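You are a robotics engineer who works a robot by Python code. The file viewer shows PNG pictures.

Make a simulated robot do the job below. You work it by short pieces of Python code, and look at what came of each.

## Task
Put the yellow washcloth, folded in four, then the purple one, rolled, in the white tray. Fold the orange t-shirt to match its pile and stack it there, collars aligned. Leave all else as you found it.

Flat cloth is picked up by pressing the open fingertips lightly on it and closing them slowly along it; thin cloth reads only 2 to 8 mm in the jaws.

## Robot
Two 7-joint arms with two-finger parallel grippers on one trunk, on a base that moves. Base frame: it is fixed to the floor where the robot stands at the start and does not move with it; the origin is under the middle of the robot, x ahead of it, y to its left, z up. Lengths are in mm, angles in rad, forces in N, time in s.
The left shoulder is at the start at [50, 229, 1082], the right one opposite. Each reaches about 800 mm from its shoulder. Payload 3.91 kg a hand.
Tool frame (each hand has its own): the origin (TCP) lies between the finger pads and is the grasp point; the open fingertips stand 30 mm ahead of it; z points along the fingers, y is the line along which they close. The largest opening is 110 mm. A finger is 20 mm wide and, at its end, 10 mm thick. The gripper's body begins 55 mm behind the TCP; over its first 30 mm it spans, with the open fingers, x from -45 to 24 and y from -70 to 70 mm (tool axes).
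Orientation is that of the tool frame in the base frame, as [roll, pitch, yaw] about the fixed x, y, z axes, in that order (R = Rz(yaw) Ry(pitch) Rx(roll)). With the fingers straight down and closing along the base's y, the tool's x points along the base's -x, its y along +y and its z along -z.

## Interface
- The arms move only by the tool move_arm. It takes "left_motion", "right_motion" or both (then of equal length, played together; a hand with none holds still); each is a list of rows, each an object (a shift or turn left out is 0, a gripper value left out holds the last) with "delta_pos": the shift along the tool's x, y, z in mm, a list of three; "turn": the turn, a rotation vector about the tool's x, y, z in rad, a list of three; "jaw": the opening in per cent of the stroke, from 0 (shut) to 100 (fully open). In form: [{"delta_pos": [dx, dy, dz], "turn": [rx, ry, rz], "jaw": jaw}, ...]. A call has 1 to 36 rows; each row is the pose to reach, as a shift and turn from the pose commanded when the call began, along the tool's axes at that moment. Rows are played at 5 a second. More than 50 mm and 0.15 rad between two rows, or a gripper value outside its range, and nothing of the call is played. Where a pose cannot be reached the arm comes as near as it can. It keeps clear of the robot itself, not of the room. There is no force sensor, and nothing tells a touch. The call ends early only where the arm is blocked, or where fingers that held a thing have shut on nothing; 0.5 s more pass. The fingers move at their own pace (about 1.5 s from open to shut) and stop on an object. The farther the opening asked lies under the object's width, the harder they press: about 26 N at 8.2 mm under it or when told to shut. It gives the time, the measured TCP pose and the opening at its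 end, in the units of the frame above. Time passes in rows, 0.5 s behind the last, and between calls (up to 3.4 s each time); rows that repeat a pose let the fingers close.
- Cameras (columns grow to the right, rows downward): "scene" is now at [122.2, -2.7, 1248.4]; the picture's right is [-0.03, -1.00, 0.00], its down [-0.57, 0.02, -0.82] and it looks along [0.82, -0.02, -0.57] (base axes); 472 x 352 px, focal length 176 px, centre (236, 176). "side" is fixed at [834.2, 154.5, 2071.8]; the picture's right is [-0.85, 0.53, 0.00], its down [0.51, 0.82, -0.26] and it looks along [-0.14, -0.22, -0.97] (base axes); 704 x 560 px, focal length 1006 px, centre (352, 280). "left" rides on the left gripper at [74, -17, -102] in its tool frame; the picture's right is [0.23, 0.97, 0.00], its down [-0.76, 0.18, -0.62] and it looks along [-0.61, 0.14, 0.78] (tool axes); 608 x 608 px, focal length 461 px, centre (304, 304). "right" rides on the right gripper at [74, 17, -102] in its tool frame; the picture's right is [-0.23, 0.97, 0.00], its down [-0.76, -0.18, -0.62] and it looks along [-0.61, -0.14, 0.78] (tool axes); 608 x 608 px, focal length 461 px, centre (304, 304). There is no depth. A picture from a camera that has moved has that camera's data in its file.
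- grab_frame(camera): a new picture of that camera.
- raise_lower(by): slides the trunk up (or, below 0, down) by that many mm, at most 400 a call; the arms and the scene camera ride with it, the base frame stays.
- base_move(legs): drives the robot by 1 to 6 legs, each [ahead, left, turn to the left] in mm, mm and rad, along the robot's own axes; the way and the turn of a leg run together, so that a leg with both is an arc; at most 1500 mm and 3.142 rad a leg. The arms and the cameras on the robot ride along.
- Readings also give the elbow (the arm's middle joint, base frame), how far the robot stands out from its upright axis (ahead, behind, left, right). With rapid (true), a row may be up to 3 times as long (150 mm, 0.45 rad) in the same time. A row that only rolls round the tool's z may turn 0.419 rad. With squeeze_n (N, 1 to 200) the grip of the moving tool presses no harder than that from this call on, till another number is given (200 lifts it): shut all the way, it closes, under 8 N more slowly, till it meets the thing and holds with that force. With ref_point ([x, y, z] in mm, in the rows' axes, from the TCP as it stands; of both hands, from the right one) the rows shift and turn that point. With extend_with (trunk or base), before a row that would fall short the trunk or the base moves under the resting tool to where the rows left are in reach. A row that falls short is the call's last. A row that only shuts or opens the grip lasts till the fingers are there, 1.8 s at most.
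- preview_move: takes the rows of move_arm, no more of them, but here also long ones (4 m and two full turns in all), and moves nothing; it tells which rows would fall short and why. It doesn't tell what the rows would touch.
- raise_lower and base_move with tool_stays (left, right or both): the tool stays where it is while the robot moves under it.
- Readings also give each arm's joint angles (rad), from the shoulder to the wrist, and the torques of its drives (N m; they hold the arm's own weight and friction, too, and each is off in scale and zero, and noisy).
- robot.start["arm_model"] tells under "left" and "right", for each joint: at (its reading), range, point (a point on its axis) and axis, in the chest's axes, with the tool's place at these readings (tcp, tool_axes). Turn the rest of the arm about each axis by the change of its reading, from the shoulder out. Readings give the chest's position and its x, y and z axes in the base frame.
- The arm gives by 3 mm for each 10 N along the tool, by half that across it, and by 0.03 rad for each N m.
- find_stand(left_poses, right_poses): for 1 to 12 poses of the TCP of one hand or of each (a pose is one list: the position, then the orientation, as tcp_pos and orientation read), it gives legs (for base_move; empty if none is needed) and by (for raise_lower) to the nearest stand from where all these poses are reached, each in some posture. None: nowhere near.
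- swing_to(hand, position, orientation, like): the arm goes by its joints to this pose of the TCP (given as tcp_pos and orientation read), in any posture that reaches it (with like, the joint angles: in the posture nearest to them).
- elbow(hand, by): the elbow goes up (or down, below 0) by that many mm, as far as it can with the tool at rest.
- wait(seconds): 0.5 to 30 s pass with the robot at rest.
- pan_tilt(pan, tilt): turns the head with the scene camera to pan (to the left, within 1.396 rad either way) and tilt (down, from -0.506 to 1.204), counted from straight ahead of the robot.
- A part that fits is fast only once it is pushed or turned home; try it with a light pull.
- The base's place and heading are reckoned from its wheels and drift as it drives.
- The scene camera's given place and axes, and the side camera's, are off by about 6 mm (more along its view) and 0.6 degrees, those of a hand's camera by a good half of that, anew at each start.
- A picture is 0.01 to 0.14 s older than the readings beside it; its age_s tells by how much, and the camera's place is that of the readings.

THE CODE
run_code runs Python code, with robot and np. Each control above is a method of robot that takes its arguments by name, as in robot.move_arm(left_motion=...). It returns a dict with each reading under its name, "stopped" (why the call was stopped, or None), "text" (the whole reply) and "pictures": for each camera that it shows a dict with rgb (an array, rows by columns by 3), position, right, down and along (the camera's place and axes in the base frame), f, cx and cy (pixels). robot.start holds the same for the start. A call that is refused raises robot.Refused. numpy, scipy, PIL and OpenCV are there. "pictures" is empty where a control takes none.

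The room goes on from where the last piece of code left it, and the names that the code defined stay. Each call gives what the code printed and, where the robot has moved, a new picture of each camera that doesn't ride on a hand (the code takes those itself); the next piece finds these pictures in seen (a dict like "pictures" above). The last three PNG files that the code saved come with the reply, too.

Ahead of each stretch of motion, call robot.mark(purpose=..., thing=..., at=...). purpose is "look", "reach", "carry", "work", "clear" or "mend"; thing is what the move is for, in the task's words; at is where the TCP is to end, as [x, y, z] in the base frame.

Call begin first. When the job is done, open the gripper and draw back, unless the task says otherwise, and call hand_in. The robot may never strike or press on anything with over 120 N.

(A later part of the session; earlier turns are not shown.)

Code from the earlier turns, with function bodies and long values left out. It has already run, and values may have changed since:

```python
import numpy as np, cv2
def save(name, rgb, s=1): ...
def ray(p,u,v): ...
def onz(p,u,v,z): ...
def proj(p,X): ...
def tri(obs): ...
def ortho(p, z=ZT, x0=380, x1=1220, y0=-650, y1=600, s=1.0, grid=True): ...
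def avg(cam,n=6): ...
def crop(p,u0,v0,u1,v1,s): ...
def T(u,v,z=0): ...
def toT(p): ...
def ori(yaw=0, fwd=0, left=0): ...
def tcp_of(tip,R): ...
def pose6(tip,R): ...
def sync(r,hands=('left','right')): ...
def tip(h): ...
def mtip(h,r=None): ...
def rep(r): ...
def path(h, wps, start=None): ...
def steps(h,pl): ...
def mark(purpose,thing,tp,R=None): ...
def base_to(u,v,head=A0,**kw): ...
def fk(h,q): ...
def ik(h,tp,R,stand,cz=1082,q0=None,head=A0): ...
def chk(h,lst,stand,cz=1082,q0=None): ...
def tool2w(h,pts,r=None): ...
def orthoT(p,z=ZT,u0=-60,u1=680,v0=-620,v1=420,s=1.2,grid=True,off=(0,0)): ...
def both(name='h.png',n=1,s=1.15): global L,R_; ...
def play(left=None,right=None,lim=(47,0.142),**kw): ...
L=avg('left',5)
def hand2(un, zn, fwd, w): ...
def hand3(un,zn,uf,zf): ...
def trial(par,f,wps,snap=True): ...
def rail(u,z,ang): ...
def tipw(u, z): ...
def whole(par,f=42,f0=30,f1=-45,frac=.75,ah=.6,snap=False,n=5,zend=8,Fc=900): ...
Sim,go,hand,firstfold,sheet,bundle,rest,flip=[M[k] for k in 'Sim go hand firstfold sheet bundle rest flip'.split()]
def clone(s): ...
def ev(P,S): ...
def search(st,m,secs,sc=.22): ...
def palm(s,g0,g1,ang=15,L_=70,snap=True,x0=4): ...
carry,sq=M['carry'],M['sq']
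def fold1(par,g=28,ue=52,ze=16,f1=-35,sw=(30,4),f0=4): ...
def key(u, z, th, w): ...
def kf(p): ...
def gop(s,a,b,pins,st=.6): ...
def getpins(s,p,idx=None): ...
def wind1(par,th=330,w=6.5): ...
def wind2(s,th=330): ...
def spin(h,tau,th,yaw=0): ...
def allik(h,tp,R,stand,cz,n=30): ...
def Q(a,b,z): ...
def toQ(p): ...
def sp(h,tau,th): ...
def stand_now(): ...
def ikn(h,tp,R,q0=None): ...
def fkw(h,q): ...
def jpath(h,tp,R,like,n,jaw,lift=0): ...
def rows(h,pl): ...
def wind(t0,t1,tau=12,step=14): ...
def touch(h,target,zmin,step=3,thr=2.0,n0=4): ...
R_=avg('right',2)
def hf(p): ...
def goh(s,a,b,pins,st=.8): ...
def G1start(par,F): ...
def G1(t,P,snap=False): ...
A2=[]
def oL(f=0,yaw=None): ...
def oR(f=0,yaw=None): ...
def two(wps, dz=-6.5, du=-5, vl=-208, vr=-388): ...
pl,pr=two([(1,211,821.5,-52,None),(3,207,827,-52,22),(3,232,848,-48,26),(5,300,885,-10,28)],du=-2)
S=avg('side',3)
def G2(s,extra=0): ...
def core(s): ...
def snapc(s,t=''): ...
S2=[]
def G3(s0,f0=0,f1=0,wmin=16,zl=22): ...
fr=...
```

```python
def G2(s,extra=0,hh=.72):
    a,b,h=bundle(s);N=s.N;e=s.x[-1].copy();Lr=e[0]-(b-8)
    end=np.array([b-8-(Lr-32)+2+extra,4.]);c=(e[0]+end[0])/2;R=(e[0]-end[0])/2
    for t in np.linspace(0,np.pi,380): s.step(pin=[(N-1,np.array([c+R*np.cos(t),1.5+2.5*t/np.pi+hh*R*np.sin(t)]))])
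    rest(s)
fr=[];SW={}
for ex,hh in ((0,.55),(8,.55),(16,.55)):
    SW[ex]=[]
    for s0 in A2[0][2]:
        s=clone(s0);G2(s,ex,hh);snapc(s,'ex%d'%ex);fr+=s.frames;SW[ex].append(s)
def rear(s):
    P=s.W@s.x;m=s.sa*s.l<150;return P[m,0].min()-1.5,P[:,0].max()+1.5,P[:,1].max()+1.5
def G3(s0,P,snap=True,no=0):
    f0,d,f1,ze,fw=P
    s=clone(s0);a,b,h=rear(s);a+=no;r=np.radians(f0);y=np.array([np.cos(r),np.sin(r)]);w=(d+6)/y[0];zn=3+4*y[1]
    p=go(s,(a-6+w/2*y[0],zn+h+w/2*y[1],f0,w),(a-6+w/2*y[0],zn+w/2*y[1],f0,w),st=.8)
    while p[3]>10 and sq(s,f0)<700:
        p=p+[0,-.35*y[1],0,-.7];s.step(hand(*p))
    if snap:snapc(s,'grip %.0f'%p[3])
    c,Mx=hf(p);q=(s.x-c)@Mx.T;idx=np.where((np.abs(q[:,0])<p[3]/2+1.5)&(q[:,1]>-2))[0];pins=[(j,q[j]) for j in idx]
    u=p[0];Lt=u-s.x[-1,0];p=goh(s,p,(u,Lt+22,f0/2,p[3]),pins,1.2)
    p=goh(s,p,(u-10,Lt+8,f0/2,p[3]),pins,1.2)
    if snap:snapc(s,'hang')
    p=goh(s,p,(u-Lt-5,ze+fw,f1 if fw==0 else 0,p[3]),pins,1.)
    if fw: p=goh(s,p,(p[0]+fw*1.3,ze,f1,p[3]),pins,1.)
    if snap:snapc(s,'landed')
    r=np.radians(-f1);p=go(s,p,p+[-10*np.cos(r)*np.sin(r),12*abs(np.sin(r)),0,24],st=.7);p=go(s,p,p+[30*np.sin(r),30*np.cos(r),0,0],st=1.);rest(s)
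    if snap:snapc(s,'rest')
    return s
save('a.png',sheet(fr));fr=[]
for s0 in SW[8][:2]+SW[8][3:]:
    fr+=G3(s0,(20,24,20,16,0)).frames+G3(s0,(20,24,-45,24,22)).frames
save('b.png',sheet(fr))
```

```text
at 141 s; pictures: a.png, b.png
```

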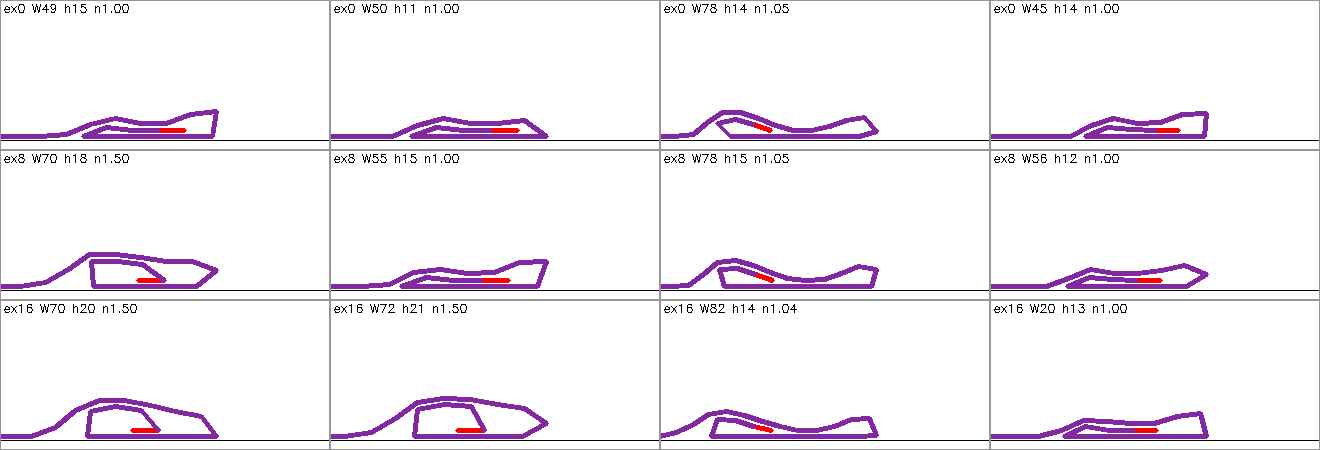

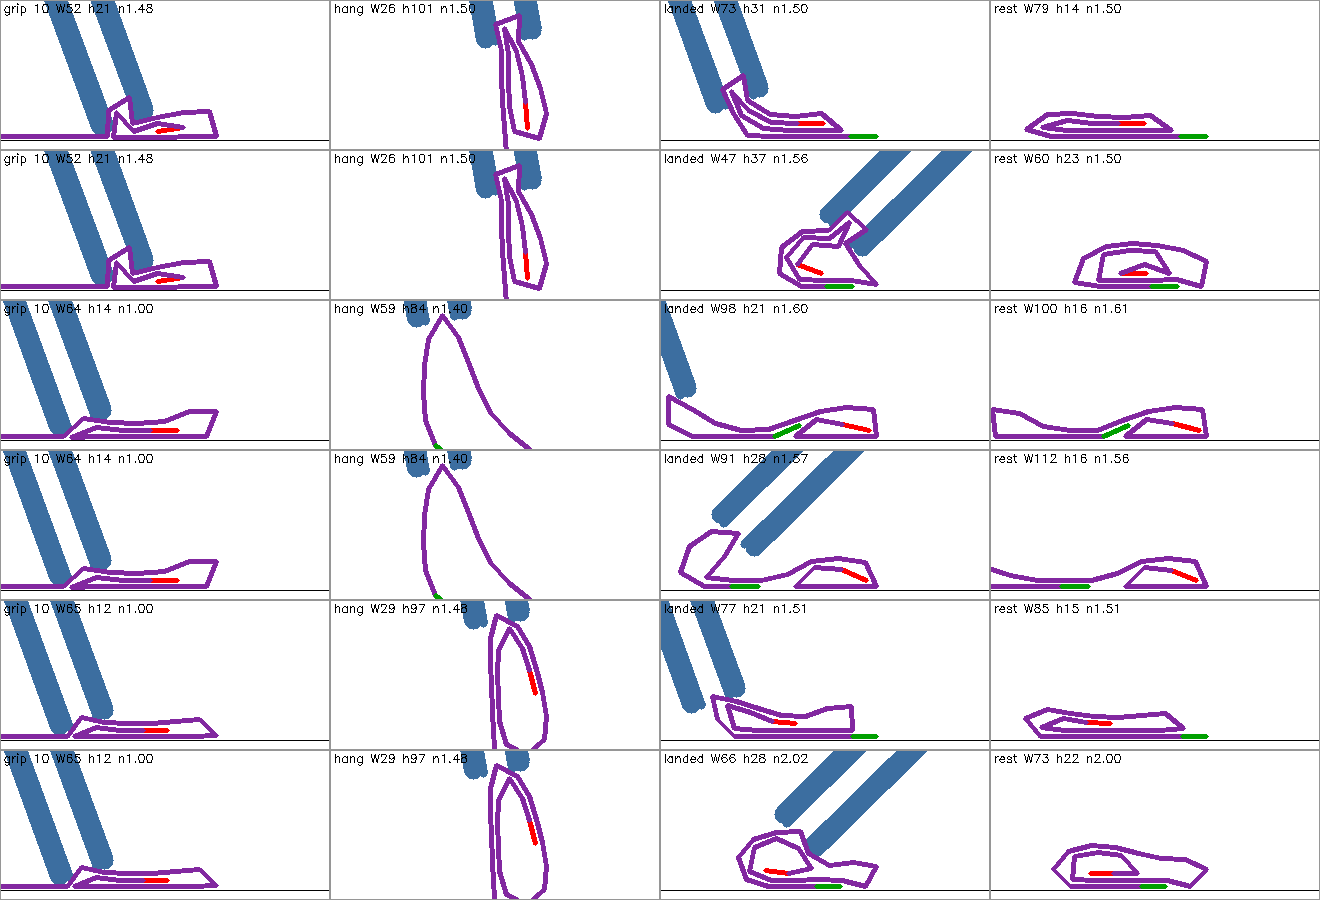

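```python
def ext(s):
    P=s.W@s.x;m=P[:,1]>5;return P[m,0].min()-1.5,P[m,0].max()+1.5,P[:,1].max()+1.5
def snapc(s,t=''):
    x=s.x.copy();a,b,h=ext(s);sc=2.2;im=np.full((150,330,3),255,np.uint8);x0=a-35;z0=max(0,h-58)
    f=lambda p:(int((p[0]-x0)*sc),int(140-(p[1]-z0)*sc));cv2.line(im,f((x0,0)),f((x0+200,0)),(0,0,0),1)
    for c in s.caps: cv2.line(im,f(c[:2]),f(c[2:4]),(60,110,160),int(2*c[4]*sc))
    for i in range(s.N-1): cv2.line(im,f(x[i]),f(x[i+1]),(255,0,0) if i==0 else ((0,160,0) if i==s.N-2 else (130,40,160)),4)
    cv2.putText(im,'%s W%.0f h%.0f n%.2f'%(t,b-a,h,s.turns()),(3,12),0,.4,(0,0,0),1);cv2.rectangle(im,(0,0),(329,149),(150,150,150));s.frames.append(im)
def KW(s0,th=375,zc=15,wmin=8):
    s=clone(s0);a,b,h=ext(s);m=(a+b)/2
    p=np.array([m,zc,0,b-a+6]);s.step(key(*p))
    while p[3]>wmin and min(s.F[0],s.F[2])<600: p=p-[0,0,0,.6];s.step(key(*p))
    snapc(s,'grip');w=p[3];pins=getpins(s,p)
    p=gop(s,p,(m+20,90,40,w),pins,.9);p=gop(s,p,(m+20,90,th-20,w),pins,.7);p=gop(s,p,(m-30,45,th,w),pins);p=gop(s,p,(m-60,24,th,w),pins);snapc(s,'wound')
    rest(s,600);snapc(s,'rest');return s
fr=[];SK=[]
for s0 in A2[0][2]:
    s=KW(s0);SK.append(s);fr+=s.frames+[KW(s0,400).frames[-1]]
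save('a.png',sheet(fr))
```

```text
at 141 s; pictures: a.png
```

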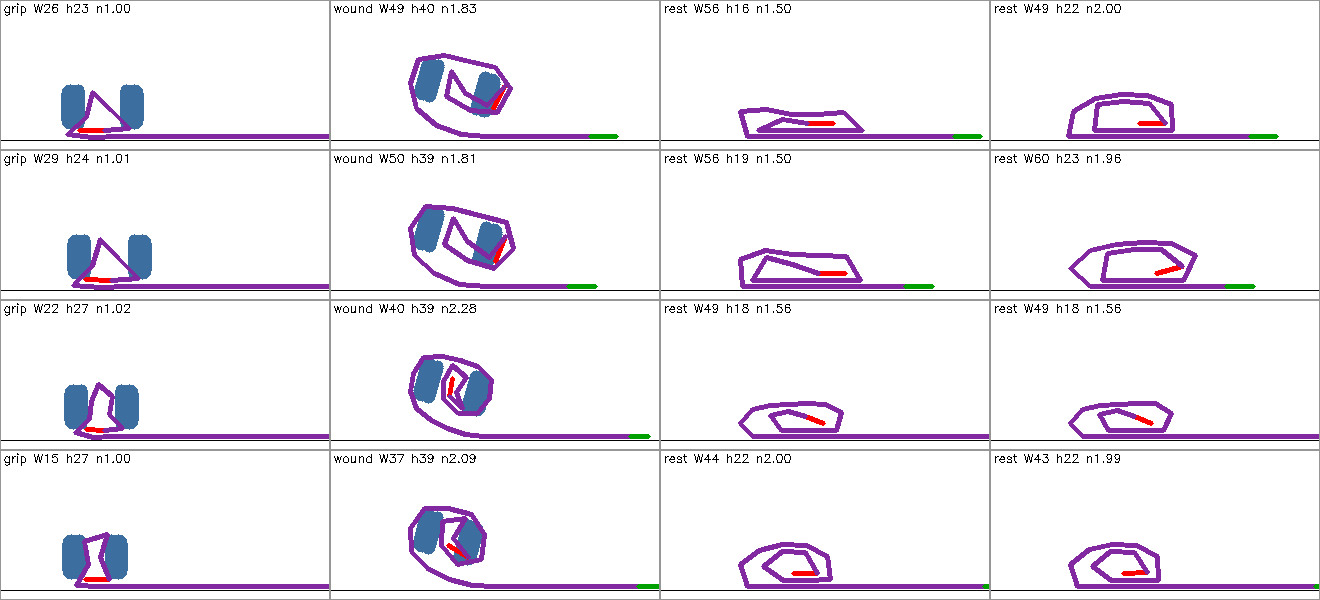

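```python
save('b.png',np.hstack([orthoT(L,805,150,250,-290,-150,4),orthoT(R_,800,150,250,-440,-300,4)]));print(toT(L['position']),toT(R_['position']))
def ext2(s):
    P=s.W@s.x;m=P[:,1]>4.2;return P[:,0].min()-1.5,P[m,0].max()+1.5,P[:,1].max()+1.5
def cage(s,f0,zn=3.5,ca=1):
    a,b,h=ext2(s);r=np.radians(f0);y=np.array([np.cos(r),np.sin(r)]);P=s.W@s.x;P=P[(P[:,1]>4.2)|(P[:,0]<a+4)]
    q=P@y;qn=q.min()-1.5-ca;qf=q.max()+1.5+2
    un=(qn-zn*y[1])/y[0];w=qf-qn;return np.array([un+w/2*y[0],zn+w/2*y[1],f0,w])
def ratchet(s,cyc,f0=20,f1=-45,wg=13,adv=.9,zg=14,snap=True,first=5):
    p=cage(s,first);go(s,p+[0,25,0,0],p,st=1.)
    for k in range(cyc):
        r=np.radians(p[2]);y=np.array([np.cos(r),np.sin(r)]);a,b,h=ext2(s)
        while p[3]>wg+2.5*k and sq(s,p[2])<600:
            p=p+[-.35*y[0]*.7,0,0,-.7];p[1]=max(p[1]-.35*y[1],5.5-p[3]/2*y[1]+2);s.step(hand(*p))
        if snap:snapc(s,'grip')
        r1=np.radians(-f1);dth=np.radians(p[2]-f1)
        p=go(s,p,(p[0]+adv*dth*5,3+(p[3]/2+9)*np.sin(r1)+2,f1,p[3]),st=.7)
        if snap:snapc(s,'turn')
        p=go(s,p,p+[2,7,15,16],st=.7)
        for i in range(3): q=cage(s,f1+(f0-f1)*(i+1)/3);q[1]+=max(0,-np.sin(np.radians(q[2])))*(q[3]+9);q[0]=q[0]+max(0,-np.tan(np.radians(q[2])))*max(0,-np.sin(np.radians(q[2])))*(q[3]+9);p=go(s,p,q,st=.8)
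        if snap:snapc(s,'cage')
    return p
fr=[]
for s0 in A2[0][2][:2]:
    s=clone(s0);ratchet(s,4);fr+=s.frames
save('a.png',sheet(fr))
```

```text
[ 340.8 -266.1 1018. ] [ 340.3 -331.5 1012.3]
at 141 s; pictures: b.png, a.png
```

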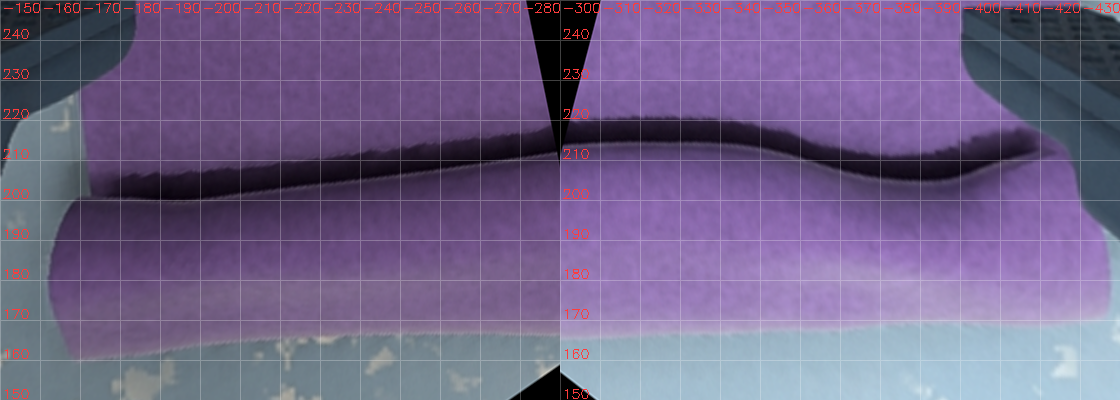

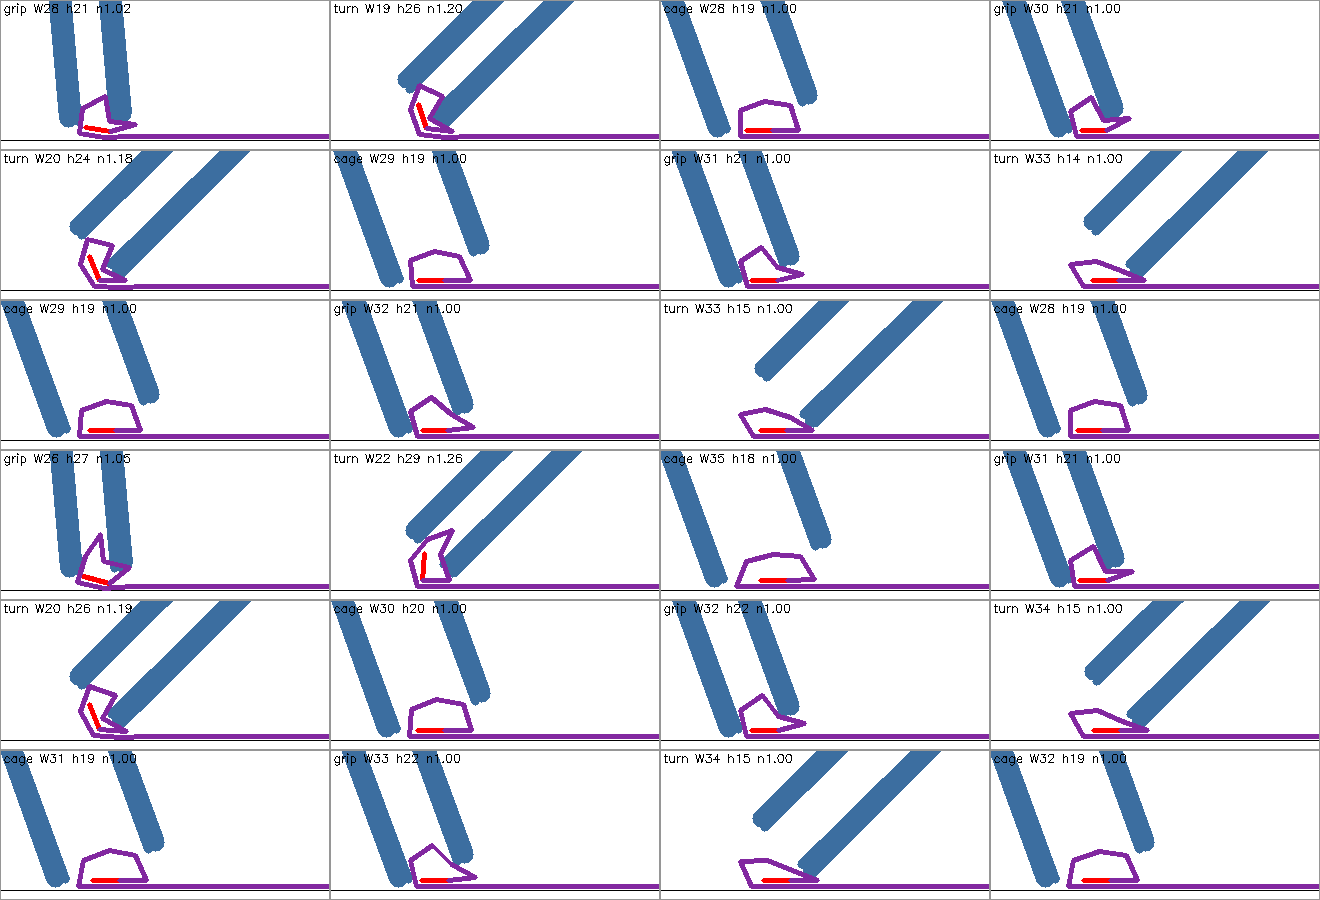

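```python
import inspect
s=robot.grab_frame(camera='side')['pictures']['side']
from PIL import Image
Image.fromarray(s['rgb']).resize((1408,1120),Image.LANCZOS).save('side.png')
both()
```

```text
at 141 s; pictures: side.png, h.png
```

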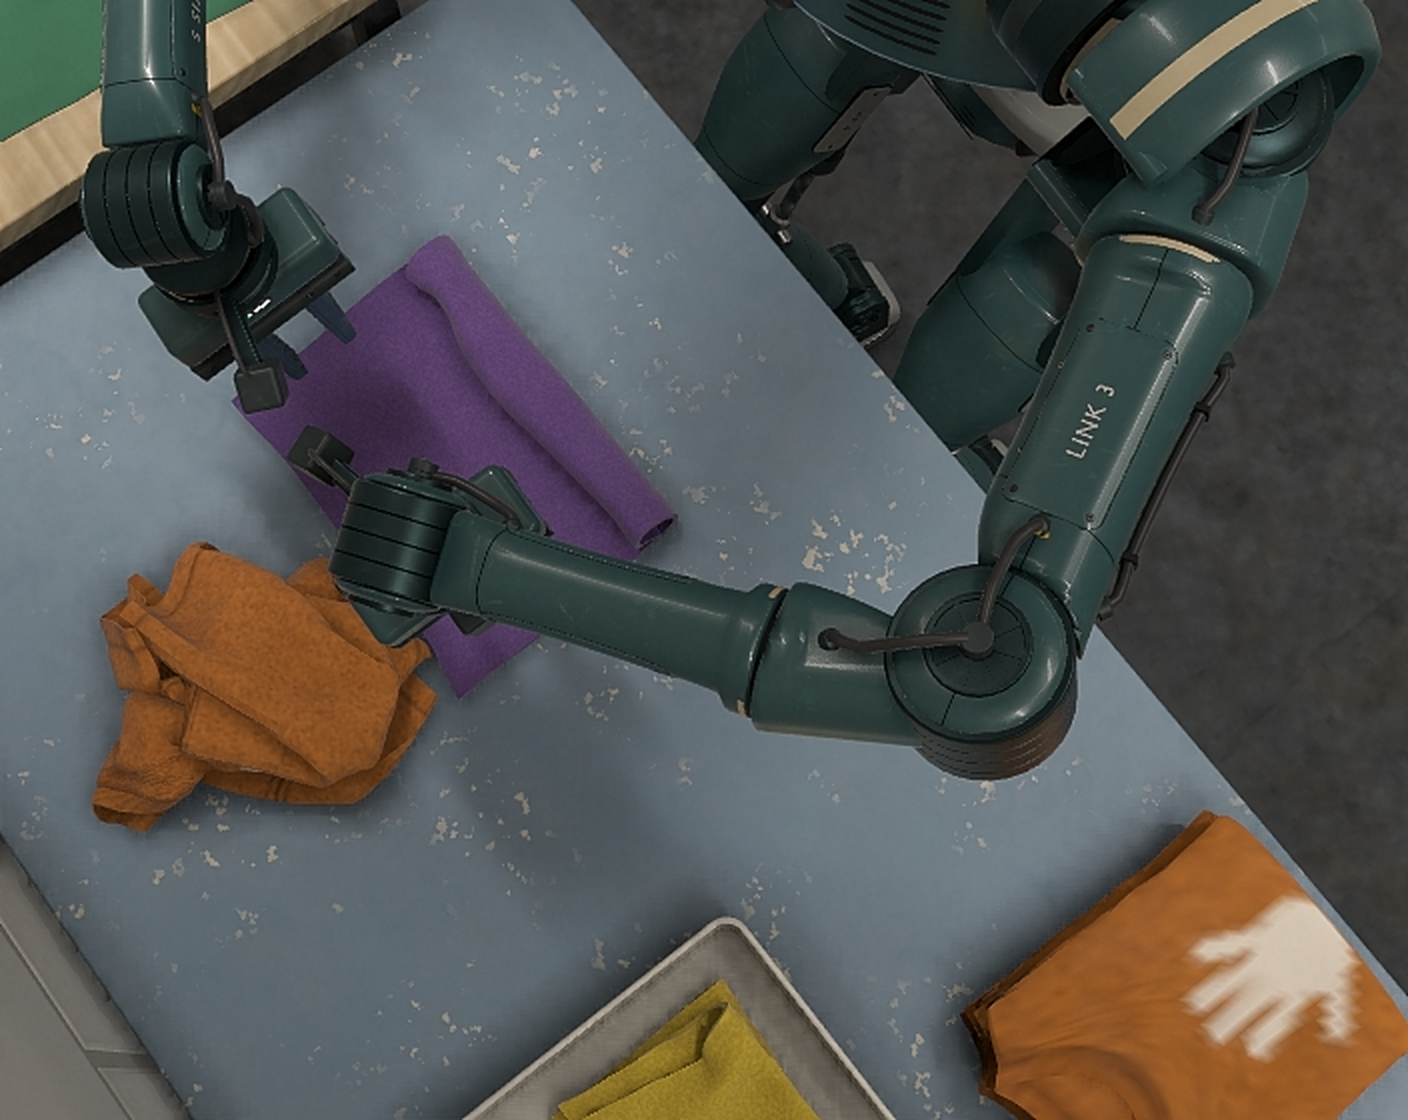

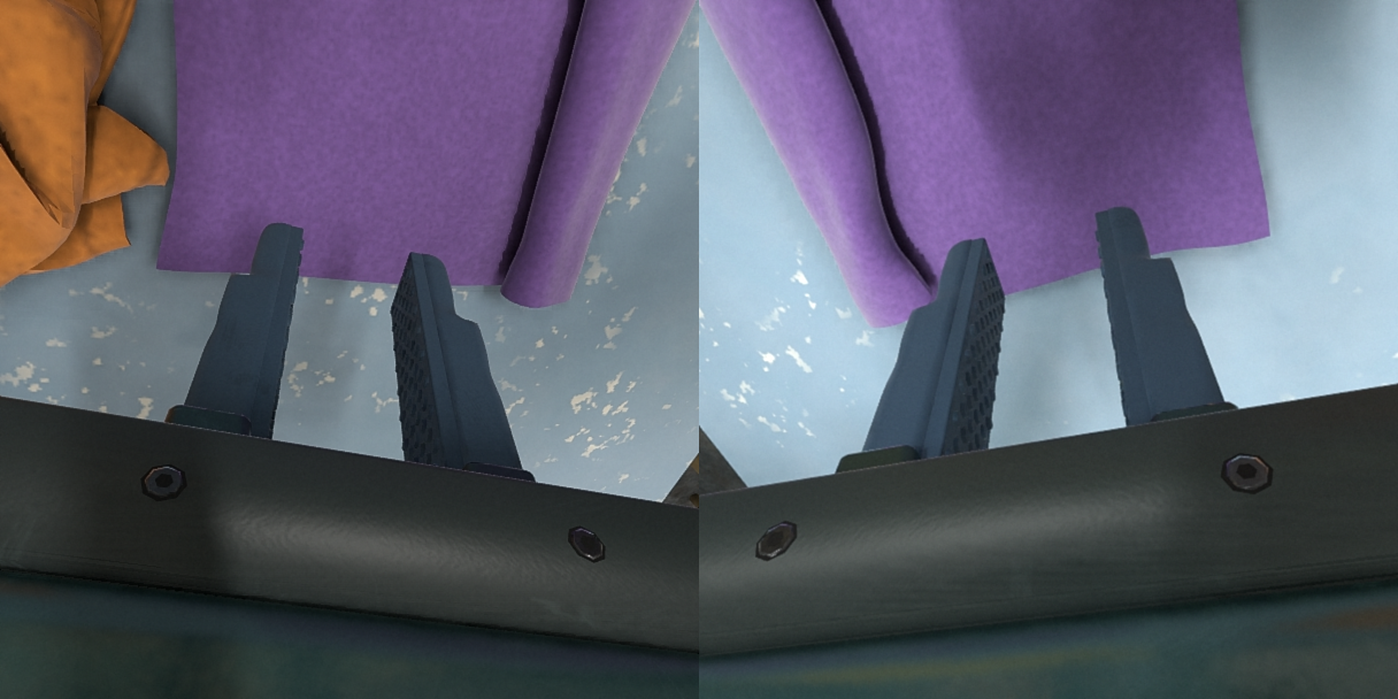

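```python
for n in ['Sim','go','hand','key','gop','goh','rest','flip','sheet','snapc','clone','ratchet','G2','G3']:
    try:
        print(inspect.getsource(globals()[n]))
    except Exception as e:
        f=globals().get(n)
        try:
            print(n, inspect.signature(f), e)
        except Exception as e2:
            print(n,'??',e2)
import os,shutil
print(os.listdir('.'),os.cpu_count(),shutil.which('gcc'),shutil.which('cc'))
```

```text
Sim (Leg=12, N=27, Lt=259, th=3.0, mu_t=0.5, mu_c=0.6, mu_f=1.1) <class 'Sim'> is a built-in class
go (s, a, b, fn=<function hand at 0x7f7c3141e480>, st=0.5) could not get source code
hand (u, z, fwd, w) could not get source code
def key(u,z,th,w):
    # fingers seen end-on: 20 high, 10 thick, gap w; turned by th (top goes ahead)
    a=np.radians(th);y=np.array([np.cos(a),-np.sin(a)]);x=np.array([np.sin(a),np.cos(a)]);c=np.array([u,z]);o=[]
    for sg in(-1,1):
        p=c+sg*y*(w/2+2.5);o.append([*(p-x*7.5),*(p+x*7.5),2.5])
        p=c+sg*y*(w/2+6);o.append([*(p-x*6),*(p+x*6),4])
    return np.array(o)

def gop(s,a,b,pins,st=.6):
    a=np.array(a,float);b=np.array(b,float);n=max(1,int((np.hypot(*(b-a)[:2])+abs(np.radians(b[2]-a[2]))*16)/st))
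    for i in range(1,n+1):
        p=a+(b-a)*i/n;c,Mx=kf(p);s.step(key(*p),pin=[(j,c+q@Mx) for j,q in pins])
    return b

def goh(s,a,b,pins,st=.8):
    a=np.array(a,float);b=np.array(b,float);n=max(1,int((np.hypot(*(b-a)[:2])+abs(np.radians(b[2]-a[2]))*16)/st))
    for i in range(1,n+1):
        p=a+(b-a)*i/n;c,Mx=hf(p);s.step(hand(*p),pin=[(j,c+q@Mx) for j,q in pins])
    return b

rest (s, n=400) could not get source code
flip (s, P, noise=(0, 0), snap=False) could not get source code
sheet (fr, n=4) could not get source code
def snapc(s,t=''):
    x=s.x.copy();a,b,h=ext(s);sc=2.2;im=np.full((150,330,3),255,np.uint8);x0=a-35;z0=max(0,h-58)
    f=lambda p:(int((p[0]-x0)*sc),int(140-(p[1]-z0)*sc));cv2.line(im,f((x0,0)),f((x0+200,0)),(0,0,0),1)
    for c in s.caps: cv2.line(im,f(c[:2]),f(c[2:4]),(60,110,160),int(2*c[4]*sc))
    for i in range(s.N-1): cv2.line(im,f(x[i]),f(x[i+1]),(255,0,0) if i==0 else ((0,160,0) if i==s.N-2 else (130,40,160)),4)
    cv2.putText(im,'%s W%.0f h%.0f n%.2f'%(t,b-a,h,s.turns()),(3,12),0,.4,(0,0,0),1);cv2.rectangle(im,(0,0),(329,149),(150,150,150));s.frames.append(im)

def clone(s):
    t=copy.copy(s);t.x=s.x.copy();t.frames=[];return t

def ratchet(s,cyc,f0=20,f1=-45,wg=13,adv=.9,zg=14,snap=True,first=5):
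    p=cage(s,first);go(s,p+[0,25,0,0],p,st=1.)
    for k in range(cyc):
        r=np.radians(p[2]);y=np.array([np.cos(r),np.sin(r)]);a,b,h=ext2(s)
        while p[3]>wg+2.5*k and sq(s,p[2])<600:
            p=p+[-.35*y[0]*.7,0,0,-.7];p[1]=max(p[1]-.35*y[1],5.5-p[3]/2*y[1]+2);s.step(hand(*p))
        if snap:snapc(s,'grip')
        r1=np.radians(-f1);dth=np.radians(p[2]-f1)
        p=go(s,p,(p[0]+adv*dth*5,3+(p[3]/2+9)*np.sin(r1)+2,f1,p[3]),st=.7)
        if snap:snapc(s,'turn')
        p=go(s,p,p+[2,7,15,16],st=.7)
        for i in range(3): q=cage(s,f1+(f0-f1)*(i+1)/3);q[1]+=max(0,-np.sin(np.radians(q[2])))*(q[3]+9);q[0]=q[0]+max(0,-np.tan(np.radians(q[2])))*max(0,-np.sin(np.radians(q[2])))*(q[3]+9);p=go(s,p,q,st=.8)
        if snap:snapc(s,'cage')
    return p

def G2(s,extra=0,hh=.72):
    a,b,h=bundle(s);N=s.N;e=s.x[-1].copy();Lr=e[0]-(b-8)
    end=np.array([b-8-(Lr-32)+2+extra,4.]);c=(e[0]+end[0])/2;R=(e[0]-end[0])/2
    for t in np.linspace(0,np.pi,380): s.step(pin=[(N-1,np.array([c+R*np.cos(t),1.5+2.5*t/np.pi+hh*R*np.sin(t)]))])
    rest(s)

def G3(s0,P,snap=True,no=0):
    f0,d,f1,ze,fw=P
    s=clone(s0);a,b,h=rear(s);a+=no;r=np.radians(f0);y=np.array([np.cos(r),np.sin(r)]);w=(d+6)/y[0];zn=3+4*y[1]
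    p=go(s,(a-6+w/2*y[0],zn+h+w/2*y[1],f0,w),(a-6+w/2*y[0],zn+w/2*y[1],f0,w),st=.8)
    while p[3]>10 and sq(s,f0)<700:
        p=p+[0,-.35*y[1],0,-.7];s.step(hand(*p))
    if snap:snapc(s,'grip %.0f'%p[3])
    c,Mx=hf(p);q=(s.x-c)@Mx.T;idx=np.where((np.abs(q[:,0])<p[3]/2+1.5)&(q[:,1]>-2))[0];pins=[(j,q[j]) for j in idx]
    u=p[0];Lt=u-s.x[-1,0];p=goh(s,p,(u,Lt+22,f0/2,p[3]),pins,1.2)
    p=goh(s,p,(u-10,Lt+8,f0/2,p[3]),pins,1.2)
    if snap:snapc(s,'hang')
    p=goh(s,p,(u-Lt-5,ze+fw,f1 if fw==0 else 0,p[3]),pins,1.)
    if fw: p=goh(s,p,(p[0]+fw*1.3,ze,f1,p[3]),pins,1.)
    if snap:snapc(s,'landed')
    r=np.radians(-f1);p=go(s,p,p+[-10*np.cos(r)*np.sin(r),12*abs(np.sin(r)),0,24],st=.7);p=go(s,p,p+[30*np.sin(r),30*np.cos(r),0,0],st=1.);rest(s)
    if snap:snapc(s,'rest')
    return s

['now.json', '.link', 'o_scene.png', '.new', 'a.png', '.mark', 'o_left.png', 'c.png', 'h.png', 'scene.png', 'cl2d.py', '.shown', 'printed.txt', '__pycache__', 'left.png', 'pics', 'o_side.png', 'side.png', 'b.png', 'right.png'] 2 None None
at 141 s; pictures: none, as the robot has not moved
```

```python
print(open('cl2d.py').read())
sd=avg('side',8)
o=orthoT(sd,z=812,u0=140,u1=380,v0=-460,v1=-140,s=3.5)
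save('a.png',o)
save('b.png',np.hstack([crop(sd,300,235,360,295,10),crop(sd,190,105,250,165,10)]))
```

```text
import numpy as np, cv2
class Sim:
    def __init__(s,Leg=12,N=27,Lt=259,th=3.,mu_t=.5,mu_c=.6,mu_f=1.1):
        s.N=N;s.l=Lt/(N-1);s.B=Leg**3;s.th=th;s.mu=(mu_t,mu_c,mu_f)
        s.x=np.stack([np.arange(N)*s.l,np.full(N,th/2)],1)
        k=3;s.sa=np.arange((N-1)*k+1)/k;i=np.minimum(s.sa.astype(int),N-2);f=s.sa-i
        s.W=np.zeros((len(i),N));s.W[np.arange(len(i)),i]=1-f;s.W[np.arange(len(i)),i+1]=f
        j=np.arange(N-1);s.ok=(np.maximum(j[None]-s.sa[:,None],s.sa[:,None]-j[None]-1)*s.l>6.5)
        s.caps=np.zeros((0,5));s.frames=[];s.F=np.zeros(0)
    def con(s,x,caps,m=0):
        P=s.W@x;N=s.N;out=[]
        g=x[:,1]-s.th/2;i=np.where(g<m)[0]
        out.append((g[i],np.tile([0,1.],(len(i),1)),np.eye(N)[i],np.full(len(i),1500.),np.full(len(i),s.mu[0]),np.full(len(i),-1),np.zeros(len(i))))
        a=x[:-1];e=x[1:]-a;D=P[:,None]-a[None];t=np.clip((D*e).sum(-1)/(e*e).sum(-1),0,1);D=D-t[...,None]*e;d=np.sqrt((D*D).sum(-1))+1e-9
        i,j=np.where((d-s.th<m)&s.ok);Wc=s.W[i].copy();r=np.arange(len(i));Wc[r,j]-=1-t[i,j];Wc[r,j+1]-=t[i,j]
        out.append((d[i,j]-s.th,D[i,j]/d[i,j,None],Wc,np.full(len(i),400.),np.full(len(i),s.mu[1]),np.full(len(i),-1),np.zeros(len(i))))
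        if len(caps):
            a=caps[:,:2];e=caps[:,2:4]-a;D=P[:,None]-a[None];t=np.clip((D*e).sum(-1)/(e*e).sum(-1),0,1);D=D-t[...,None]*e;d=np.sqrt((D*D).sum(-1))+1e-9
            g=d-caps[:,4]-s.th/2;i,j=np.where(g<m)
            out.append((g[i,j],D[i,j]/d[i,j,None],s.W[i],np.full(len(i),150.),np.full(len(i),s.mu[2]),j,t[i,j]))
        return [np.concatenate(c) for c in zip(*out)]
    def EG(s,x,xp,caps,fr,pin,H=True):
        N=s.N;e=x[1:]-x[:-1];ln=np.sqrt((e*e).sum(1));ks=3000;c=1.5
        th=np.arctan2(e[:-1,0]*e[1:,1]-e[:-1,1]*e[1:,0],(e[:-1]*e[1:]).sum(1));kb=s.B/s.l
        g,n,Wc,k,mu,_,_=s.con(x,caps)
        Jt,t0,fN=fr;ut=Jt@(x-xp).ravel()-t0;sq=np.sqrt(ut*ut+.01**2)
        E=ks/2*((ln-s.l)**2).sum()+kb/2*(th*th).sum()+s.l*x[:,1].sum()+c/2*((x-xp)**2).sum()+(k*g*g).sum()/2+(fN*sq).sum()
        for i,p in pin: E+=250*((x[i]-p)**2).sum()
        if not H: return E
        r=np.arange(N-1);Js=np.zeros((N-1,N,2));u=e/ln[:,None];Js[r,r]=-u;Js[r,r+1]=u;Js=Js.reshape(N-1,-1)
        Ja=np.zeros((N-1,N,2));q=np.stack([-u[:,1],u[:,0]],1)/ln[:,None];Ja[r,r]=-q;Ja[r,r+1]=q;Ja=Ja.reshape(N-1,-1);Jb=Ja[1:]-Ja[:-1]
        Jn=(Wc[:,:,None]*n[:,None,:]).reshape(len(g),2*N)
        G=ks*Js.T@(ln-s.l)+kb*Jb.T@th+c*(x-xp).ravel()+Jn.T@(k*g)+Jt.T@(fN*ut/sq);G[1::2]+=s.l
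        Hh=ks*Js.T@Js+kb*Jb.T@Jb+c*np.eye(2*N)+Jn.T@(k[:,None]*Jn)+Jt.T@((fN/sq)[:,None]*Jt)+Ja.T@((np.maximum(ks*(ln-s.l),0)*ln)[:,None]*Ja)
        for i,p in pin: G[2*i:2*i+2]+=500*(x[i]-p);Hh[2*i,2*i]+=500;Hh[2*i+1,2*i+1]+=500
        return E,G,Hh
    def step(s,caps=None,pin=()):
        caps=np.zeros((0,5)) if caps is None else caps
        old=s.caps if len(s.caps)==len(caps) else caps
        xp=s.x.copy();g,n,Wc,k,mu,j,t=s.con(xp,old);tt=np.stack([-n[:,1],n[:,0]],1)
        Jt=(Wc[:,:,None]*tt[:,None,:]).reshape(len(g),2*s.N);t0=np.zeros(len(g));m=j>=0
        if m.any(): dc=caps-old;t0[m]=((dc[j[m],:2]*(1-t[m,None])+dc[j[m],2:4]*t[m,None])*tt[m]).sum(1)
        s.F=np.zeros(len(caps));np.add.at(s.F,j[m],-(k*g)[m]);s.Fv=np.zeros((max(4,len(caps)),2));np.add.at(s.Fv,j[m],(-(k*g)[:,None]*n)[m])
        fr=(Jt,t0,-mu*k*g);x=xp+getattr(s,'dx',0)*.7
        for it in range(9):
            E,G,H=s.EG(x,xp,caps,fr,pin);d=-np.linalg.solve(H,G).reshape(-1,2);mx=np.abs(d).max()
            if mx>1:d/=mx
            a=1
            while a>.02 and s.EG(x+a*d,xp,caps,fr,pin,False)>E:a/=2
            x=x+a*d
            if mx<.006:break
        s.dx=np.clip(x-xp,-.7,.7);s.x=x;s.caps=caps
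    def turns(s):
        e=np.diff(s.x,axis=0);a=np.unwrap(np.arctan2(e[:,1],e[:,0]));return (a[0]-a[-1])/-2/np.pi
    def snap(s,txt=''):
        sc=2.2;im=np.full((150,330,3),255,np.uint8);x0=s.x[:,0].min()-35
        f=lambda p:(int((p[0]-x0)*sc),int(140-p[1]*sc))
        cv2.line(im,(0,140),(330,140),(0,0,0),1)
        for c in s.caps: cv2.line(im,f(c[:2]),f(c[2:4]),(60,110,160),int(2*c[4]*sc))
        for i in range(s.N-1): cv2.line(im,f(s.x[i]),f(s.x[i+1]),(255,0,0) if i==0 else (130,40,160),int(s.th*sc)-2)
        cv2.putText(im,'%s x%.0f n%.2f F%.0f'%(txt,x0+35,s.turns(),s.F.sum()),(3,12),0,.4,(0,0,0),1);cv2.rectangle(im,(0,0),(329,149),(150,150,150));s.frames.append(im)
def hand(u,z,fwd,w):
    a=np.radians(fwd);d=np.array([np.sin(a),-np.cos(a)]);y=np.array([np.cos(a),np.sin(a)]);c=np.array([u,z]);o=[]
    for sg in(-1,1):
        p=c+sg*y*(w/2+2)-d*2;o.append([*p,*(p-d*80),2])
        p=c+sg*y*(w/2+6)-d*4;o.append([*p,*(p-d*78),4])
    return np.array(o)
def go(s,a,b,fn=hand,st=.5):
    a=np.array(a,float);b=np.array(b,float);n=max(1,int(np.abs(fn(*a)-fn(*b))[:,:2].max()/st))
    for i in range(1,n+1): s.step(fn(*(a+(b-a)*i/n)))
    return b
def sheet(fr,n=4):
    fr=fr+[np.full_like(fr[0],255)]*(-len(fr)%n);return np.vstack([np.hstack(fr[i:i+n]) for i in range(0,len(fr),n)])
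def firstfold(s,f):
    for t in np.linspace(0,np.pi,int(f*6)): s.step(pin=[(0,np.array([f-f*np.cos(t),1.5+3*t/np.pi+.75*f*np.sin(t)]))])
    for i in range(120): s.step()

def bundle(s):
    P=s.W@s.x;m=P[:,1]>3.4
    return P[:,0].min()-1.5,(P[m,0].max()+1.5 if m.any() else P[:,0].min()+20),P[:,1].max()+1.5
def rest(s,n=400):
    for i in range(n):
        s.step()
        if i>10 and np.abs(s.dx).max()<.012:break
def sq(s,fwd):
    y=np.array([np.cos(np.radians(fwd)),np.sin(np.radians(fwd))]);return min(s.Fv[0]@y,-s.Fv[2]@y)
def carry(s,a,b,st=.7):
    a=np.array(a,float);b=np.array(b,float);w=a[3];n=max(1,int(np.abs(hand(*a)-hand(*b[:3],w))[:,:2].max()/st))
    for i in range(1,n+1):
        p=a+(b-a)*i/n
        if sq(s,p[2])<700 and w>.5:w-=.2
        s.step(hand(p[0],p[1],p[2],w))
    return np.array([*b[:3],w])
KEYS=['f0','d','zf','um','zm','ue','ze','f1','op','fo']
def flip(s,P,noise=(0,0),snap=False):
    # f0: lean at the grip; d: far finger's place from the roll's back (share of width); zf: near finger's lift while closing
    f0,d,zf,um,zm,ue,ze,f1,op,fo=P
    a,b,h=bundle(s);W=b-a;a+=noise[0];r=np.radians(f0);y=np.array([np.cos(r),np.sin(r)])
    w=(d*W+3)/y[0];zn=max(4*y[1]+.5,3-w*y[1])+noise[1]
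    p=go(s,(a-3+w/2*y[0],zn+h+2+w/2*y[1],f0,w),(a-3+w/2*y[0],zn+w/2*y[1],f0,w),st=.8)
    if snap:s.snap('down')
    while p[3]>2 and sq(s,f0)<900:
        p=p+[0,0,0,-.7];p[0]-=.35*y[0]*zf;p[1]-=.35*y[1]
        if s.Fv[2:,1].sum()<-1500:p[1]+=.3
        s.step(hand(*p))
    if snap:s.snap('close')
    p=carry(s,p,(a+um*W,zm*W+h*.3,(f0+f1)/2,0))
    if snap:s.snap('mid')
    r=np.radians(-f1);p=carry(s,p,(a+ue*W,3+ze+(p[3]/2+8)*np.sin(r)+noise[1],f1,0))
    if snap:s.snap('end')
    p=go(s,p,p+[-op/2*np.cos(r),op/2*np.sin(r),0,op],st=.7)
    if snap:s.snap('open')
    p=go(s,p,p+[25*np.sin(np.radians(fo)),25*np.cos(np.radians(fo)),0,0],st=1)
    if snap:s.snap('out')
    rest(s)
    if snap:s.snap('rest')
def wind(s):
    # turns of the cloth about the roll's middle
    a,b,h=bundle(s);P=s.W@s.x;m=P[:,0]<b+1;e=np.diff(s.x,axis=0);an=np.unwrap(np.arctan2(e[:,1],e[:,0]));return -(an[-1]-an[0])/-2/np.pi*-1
at 141 s; pictures: a.png, b.png
```

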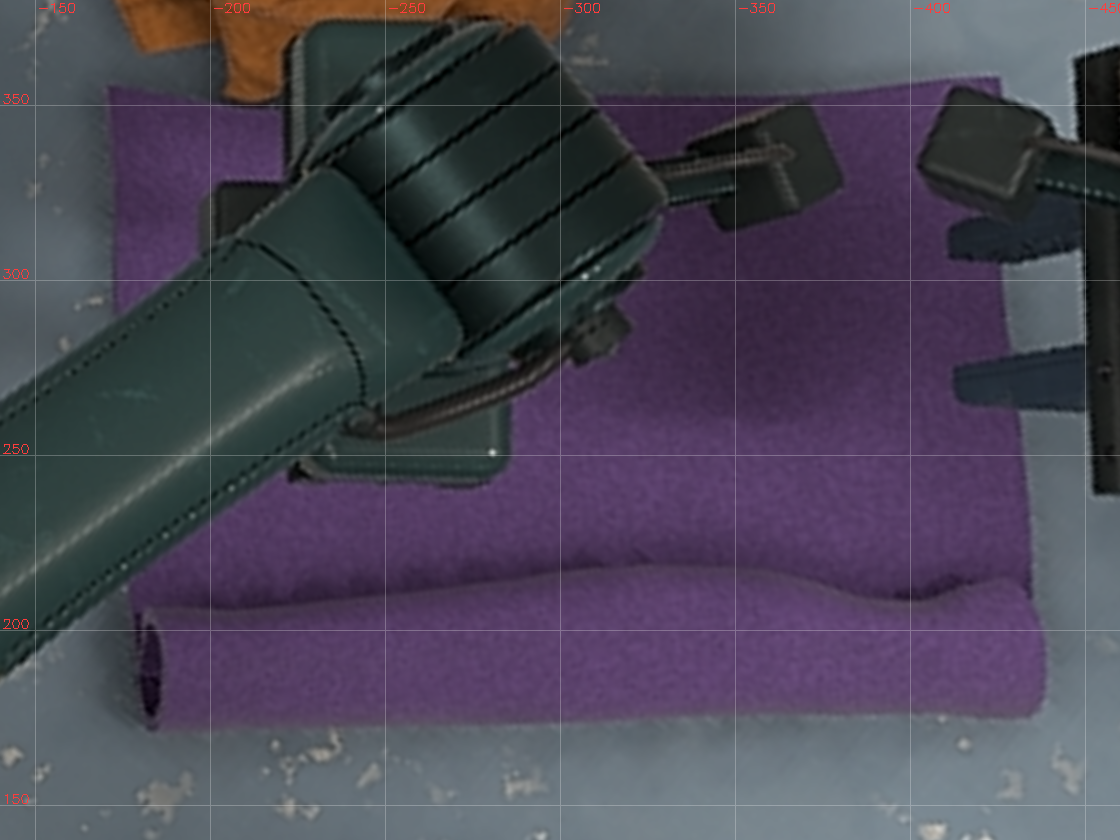

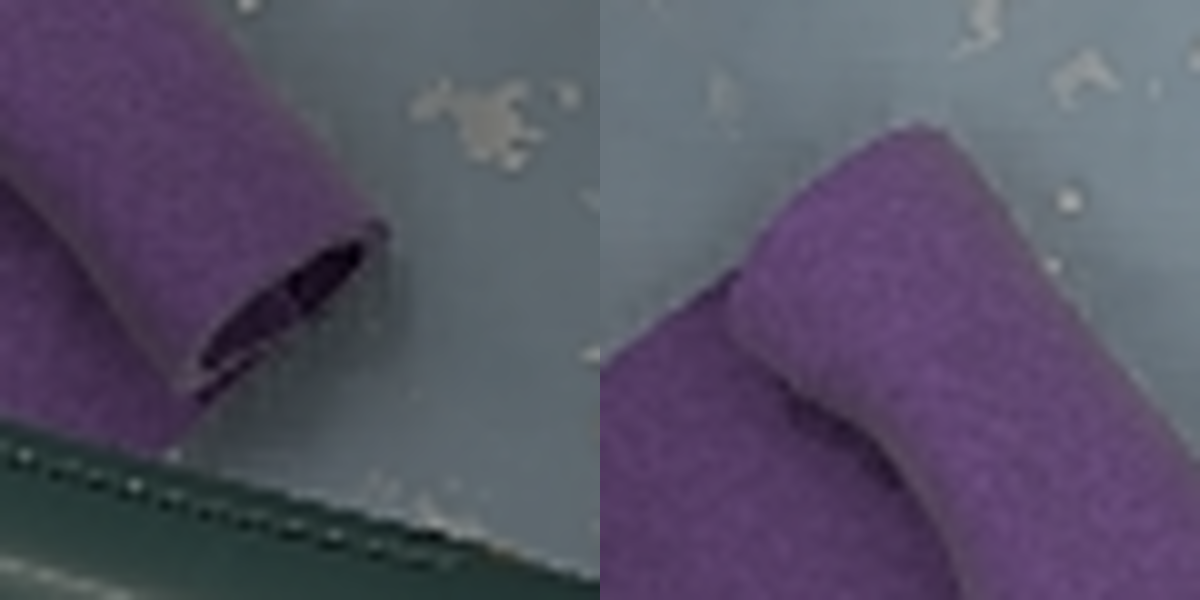

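```python
print(len(A2),[len(a) for a in A2],[type(x) for x in A2[0]])
fr=[]
for A in A2:
    for s in A[2]:
        t=clone(s);snapc(t,'L%.0f mc%.1f mt%.1f'%(t.B**(1/3),t.mu[1],t.mu[0]));fr+=t.frames
save('a.png',sheet(fr))
```

```text
216 [3, 3, 3, 3, 3, 3, 3, 3, 3, 3, 3, 3, 3, 3, 3, 3, 3, 3, 3, 3, 3, 3, 3, 3, 3, 3, 3, 3, 3, 3, 3, 3, 3, 3, 3, 3, 3, 3, 3, 3, 3, 3, 3, 3, 3, 3, 3, 3, 3, 3, 3, 3, 3, 3, 3, 3, 3, 3, 3, 3, 3, 3, 3, 3, 3, 3, 3, 3, 3, 3, 3, 3, 3, 3, 3, 3, 3, 3, 3, 3, 3, 3, 3, 3, 3, 3, 3, 3, 3, 3, 3, 3, 3, 3, 3, 3, 3, 3, 3, 3, 3, 3, 3, 3, 3, 3, 3, 3, 3, 3, 3, 3, 3, 3, 3, 3, 3, 3, 3, 3, 3, 3, 3, 3, 3, 3, 3, 3, 3, 3, 3, 3, 3, 3, 3, 3, 3, 3, 3, 3, 3, 3, 3, 3, 3, 3, 3, 3, 3, 3, 3, 3, 3, 3, 3, 3, 3, 3, 3, 3, 3, 3, 3, 3, 3, 3, 3, 3, 3, 3, 3, 3, 3, 3, 3, 3, 3, 3, 3, 3, 3, 3, 3, 3, 3, 3, 3, 3, 3, 3, 3, 3, 3, 3, 3, 3, 3, 3, 3, 3, 3, 3, 3, 3, 3, 3, 3, 3, 3, 3, 3, 3, 3, 3, 3, 3] [<class 'numpy.float64'>, <class 'numpy.ndarray'>, <class 'list'>]
at 141 s; pictures: none, as the robot has not moved
```

View a.png

```text
The path a.png is not an absolute path, it should start with `/`. Maybe you meant /a.png?
```

```python
fr=[]
for s in A2[0][2]:
    t=clone(s);snapc(t,'L%.0f mc%.1f mt%.1f'%(t.B**(1/3),t.mu[1],t.mu[0]));fr+=t.frames
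save('a.png',sheet(fr));print(len(fr),A2[0][2][0].N,A2[0][2][0].mu)
```

```text
4 23 (0.5, 0.6, 1.1)
at 141 s; pictures: a.png
```

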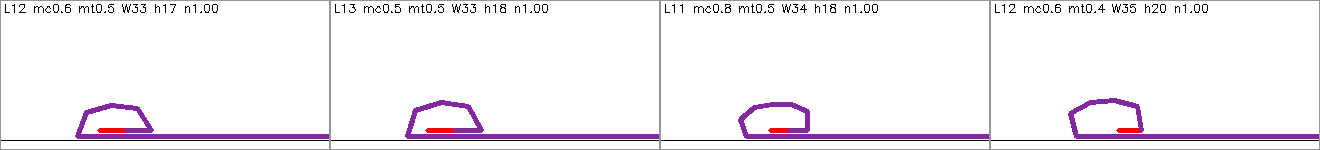

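```python
import time
def tighten(s0,f0=0,wg=12,f1=-45,snap=True):
    s=clone(s0);p=cage(s,f0);go(s,p+[0,25,0,0],p,st=1.)
    r=np.radians(p[2]);y=np.array([np.cos(r),np.sin(r)])
    while p[3]>wg and sq(s,p[2])<600:
        p=p+[-.35*y[0],0,0,-.7];p[1]=max(p[1]-.35*y[1],5.5-p[3]/2*y[1]);s.step(hand(*p))
    if snap:snapc(s,'grip%.0f'%p[3])
    r1=np.radians(-f1);dth=np.radians(p[2]-f1)
    if f1!=f0: p=go(s,p,(p[0]+dth*4,3+(p[3]/2+9)*np.sin(r1)+2,f1,p[3]),st=.7)
    if snap:snapc(s,'turn')
    p=go(s,p,p+[2,7,0,16],st=.7);p=go(s,p,p+[30*np.sin(r1),30*np.cos(r1),0,0],st=1.);rest(s)
    if snap:snapc(s,'rest')
    return s
t0=time.time();fr=[];TS=[]
for s0 in A2[0][2]:
    s=tighten(s0);TS.append(clone(s));G2(s);snapc(s,'G2');fr+=s.frames
save('a.png',sheet(fr));print(time.time()-t0)
```

```text
5.6195292472839355
at 141 s; pictures: a.png
```

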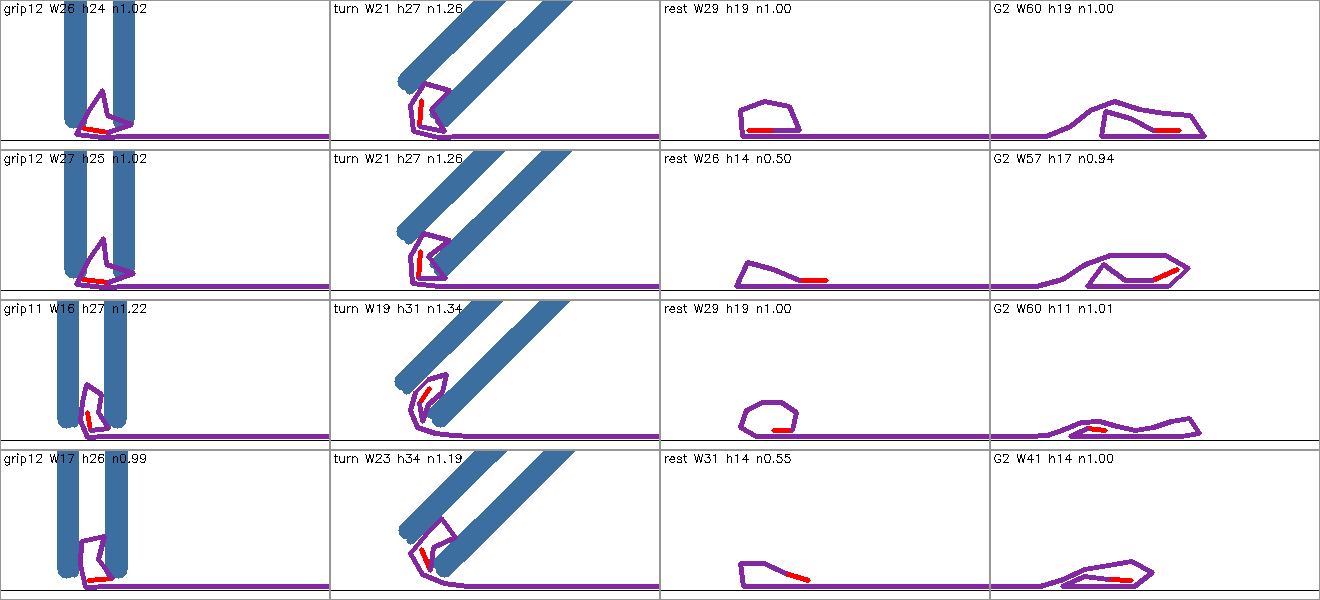

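```python
FAR=np.array([-300,300,0,30.])
def h2(p,q): return np.vstack([hand(*p),hand(*q)])
def go2(s,p,q,p1,q1,st=.7):
    p,q,p1,q1=[np.array(x,float) for x in (p,q,p1,q1)];n=max(1,int(np.abs(h2(p,q)-h2(p1,q1))[:,:2].max()/st))
    for i in range(1,n+1): s.step(h2(p+(p1-p)*i/n,q+(q1-q)*i/n))
    return p1,q1
def setc(s,p,q): s.caps=h2(p,q)
def body(s):
    P=s.W@s.x;a,b,h=ext2(s);return P[(P[:,1]>4.2)|(P[:,0]<a+4)]
def pose(c,f,w,e,zmin):
    r=np.radians(f);d=np.array([np.sin(r),-np.cos(r)]);t=c+d*e
    lo=t[1]-(w/2+8)*abs(np.sin(r));k=max(0,(zmin-lo))/np.cos(r);t=t-d*k
    return np.array([t[0],t[1],f,w])
def alt(s0,P,ncy=5,snap=True,no=0,rng=None):
    f0,f1,wg,dw,e,lift,adv,bias=P
    s=clone(s0);q=FAR.copy();res=[]
    for k in range(ncy):
        B=body(s);r=np.radians(f0 if k else min(f0,10));fa=np.degrees(r);y=np.array([np.cos(r),np.sin(r)]);d=np.array([y[1],-y[0]]);a=B@y;b=B@d
        c=y*(a.min()+a.max())/2+d*(b.min()+b.max())/2;w=np.ptp(a)+3+5
        if no: c=c+rng.normal(0,no,2)*[1,.5]
        p=pose(c,fa,w,e,1.);p0=p-[*(d*28),0,0];setc(s,p0,q);go2(s,p0,q,p,q,1.)
        w1=wg+dw*k;c1=c-y*bias*(w-8-w1)/2;c1[1]=max(c1[1],c[1]-1)
        p1=pose(c1,fa,w1,e,1. if k else 2.5)
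        if k:
            rq=np.radians(q[2]);yq=np.array([np.cos(rq),np.sin(rq)]);dq=np.array([yq[1],-yq[0]])
            pm=p+(p1-p)*min(1,8/(w-w1));go2(s,p,q,pm,q)
            q1=q+[0,0,0,16];q1[1]+=8*abs(yq[1]);q1[:2]+=0
            go2(s,pm,q,p1,q1);q2=q1-[*(dq*28),0,0];go2(s,p1,q1,p1,q2,1.2);q=FAR.copy();setc(s,p1,q)
        else: go2(s,p,q,p1,q)
        if snap:snapc(s,'grip')
        # turn about the held point
        eh=(p1[:2]-c1)@d;n=8;p=p1
        r1=np.radians(-f1);zc=max(c1[1],3.5+(w1/2+8)*np.sin(r1)+eh*np.cos(r1))+lift
        for i in range(1,n+1):
            g=i/n;f=fa+(f1-fa)*g;cc=np.array([c1[0]+adv*np.radians(fa-f)*12,c1[1]+(zc-c1[1])*min(1,g*1.5)])
            pn=pose(cc,f,w1,eh,-9);go2(s,p,q,pn,q);p=pn
        if snap:snapc(s,'turn')
        res.append(s.turns());q=p;setc(s,FAR,q)
    rq=np.radians(q[2]);yq=np.array([np.cos(rq),np.sin(rq)]);dq=np.array([yq[1],-yq[0]])
    q1=q+[0,10*abs(yq[1]),0,20];go2(s,FAR,q,FAR,q1);go2(s,FAR,q1,FAR,q1-[*(dq*35),0,0],1.2);rest(s)
    if snap:snapc(s,'rest')
    return s,res
t0=time.time();fr=[]
for s0 in A2[0][2][::3]:
    s,res=alt(s0,(20,-45,18,1.5,8,0,.9,.5),7);fr+=s.frames+[np.full_like(s.frames[0],255)];print(np.round(res,2),s.turns())
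save('a.png',sheet(fr));print(time.time()-t0)
```

```text
[1.2 1.3 1.2 1.  1.  1.  1. ] 1.000359693848419
[1. 1. 1. 1. 1. 1. 1.] 0.9970060996404652
3.453752279281616
at 141 s; pictures: a.png
```

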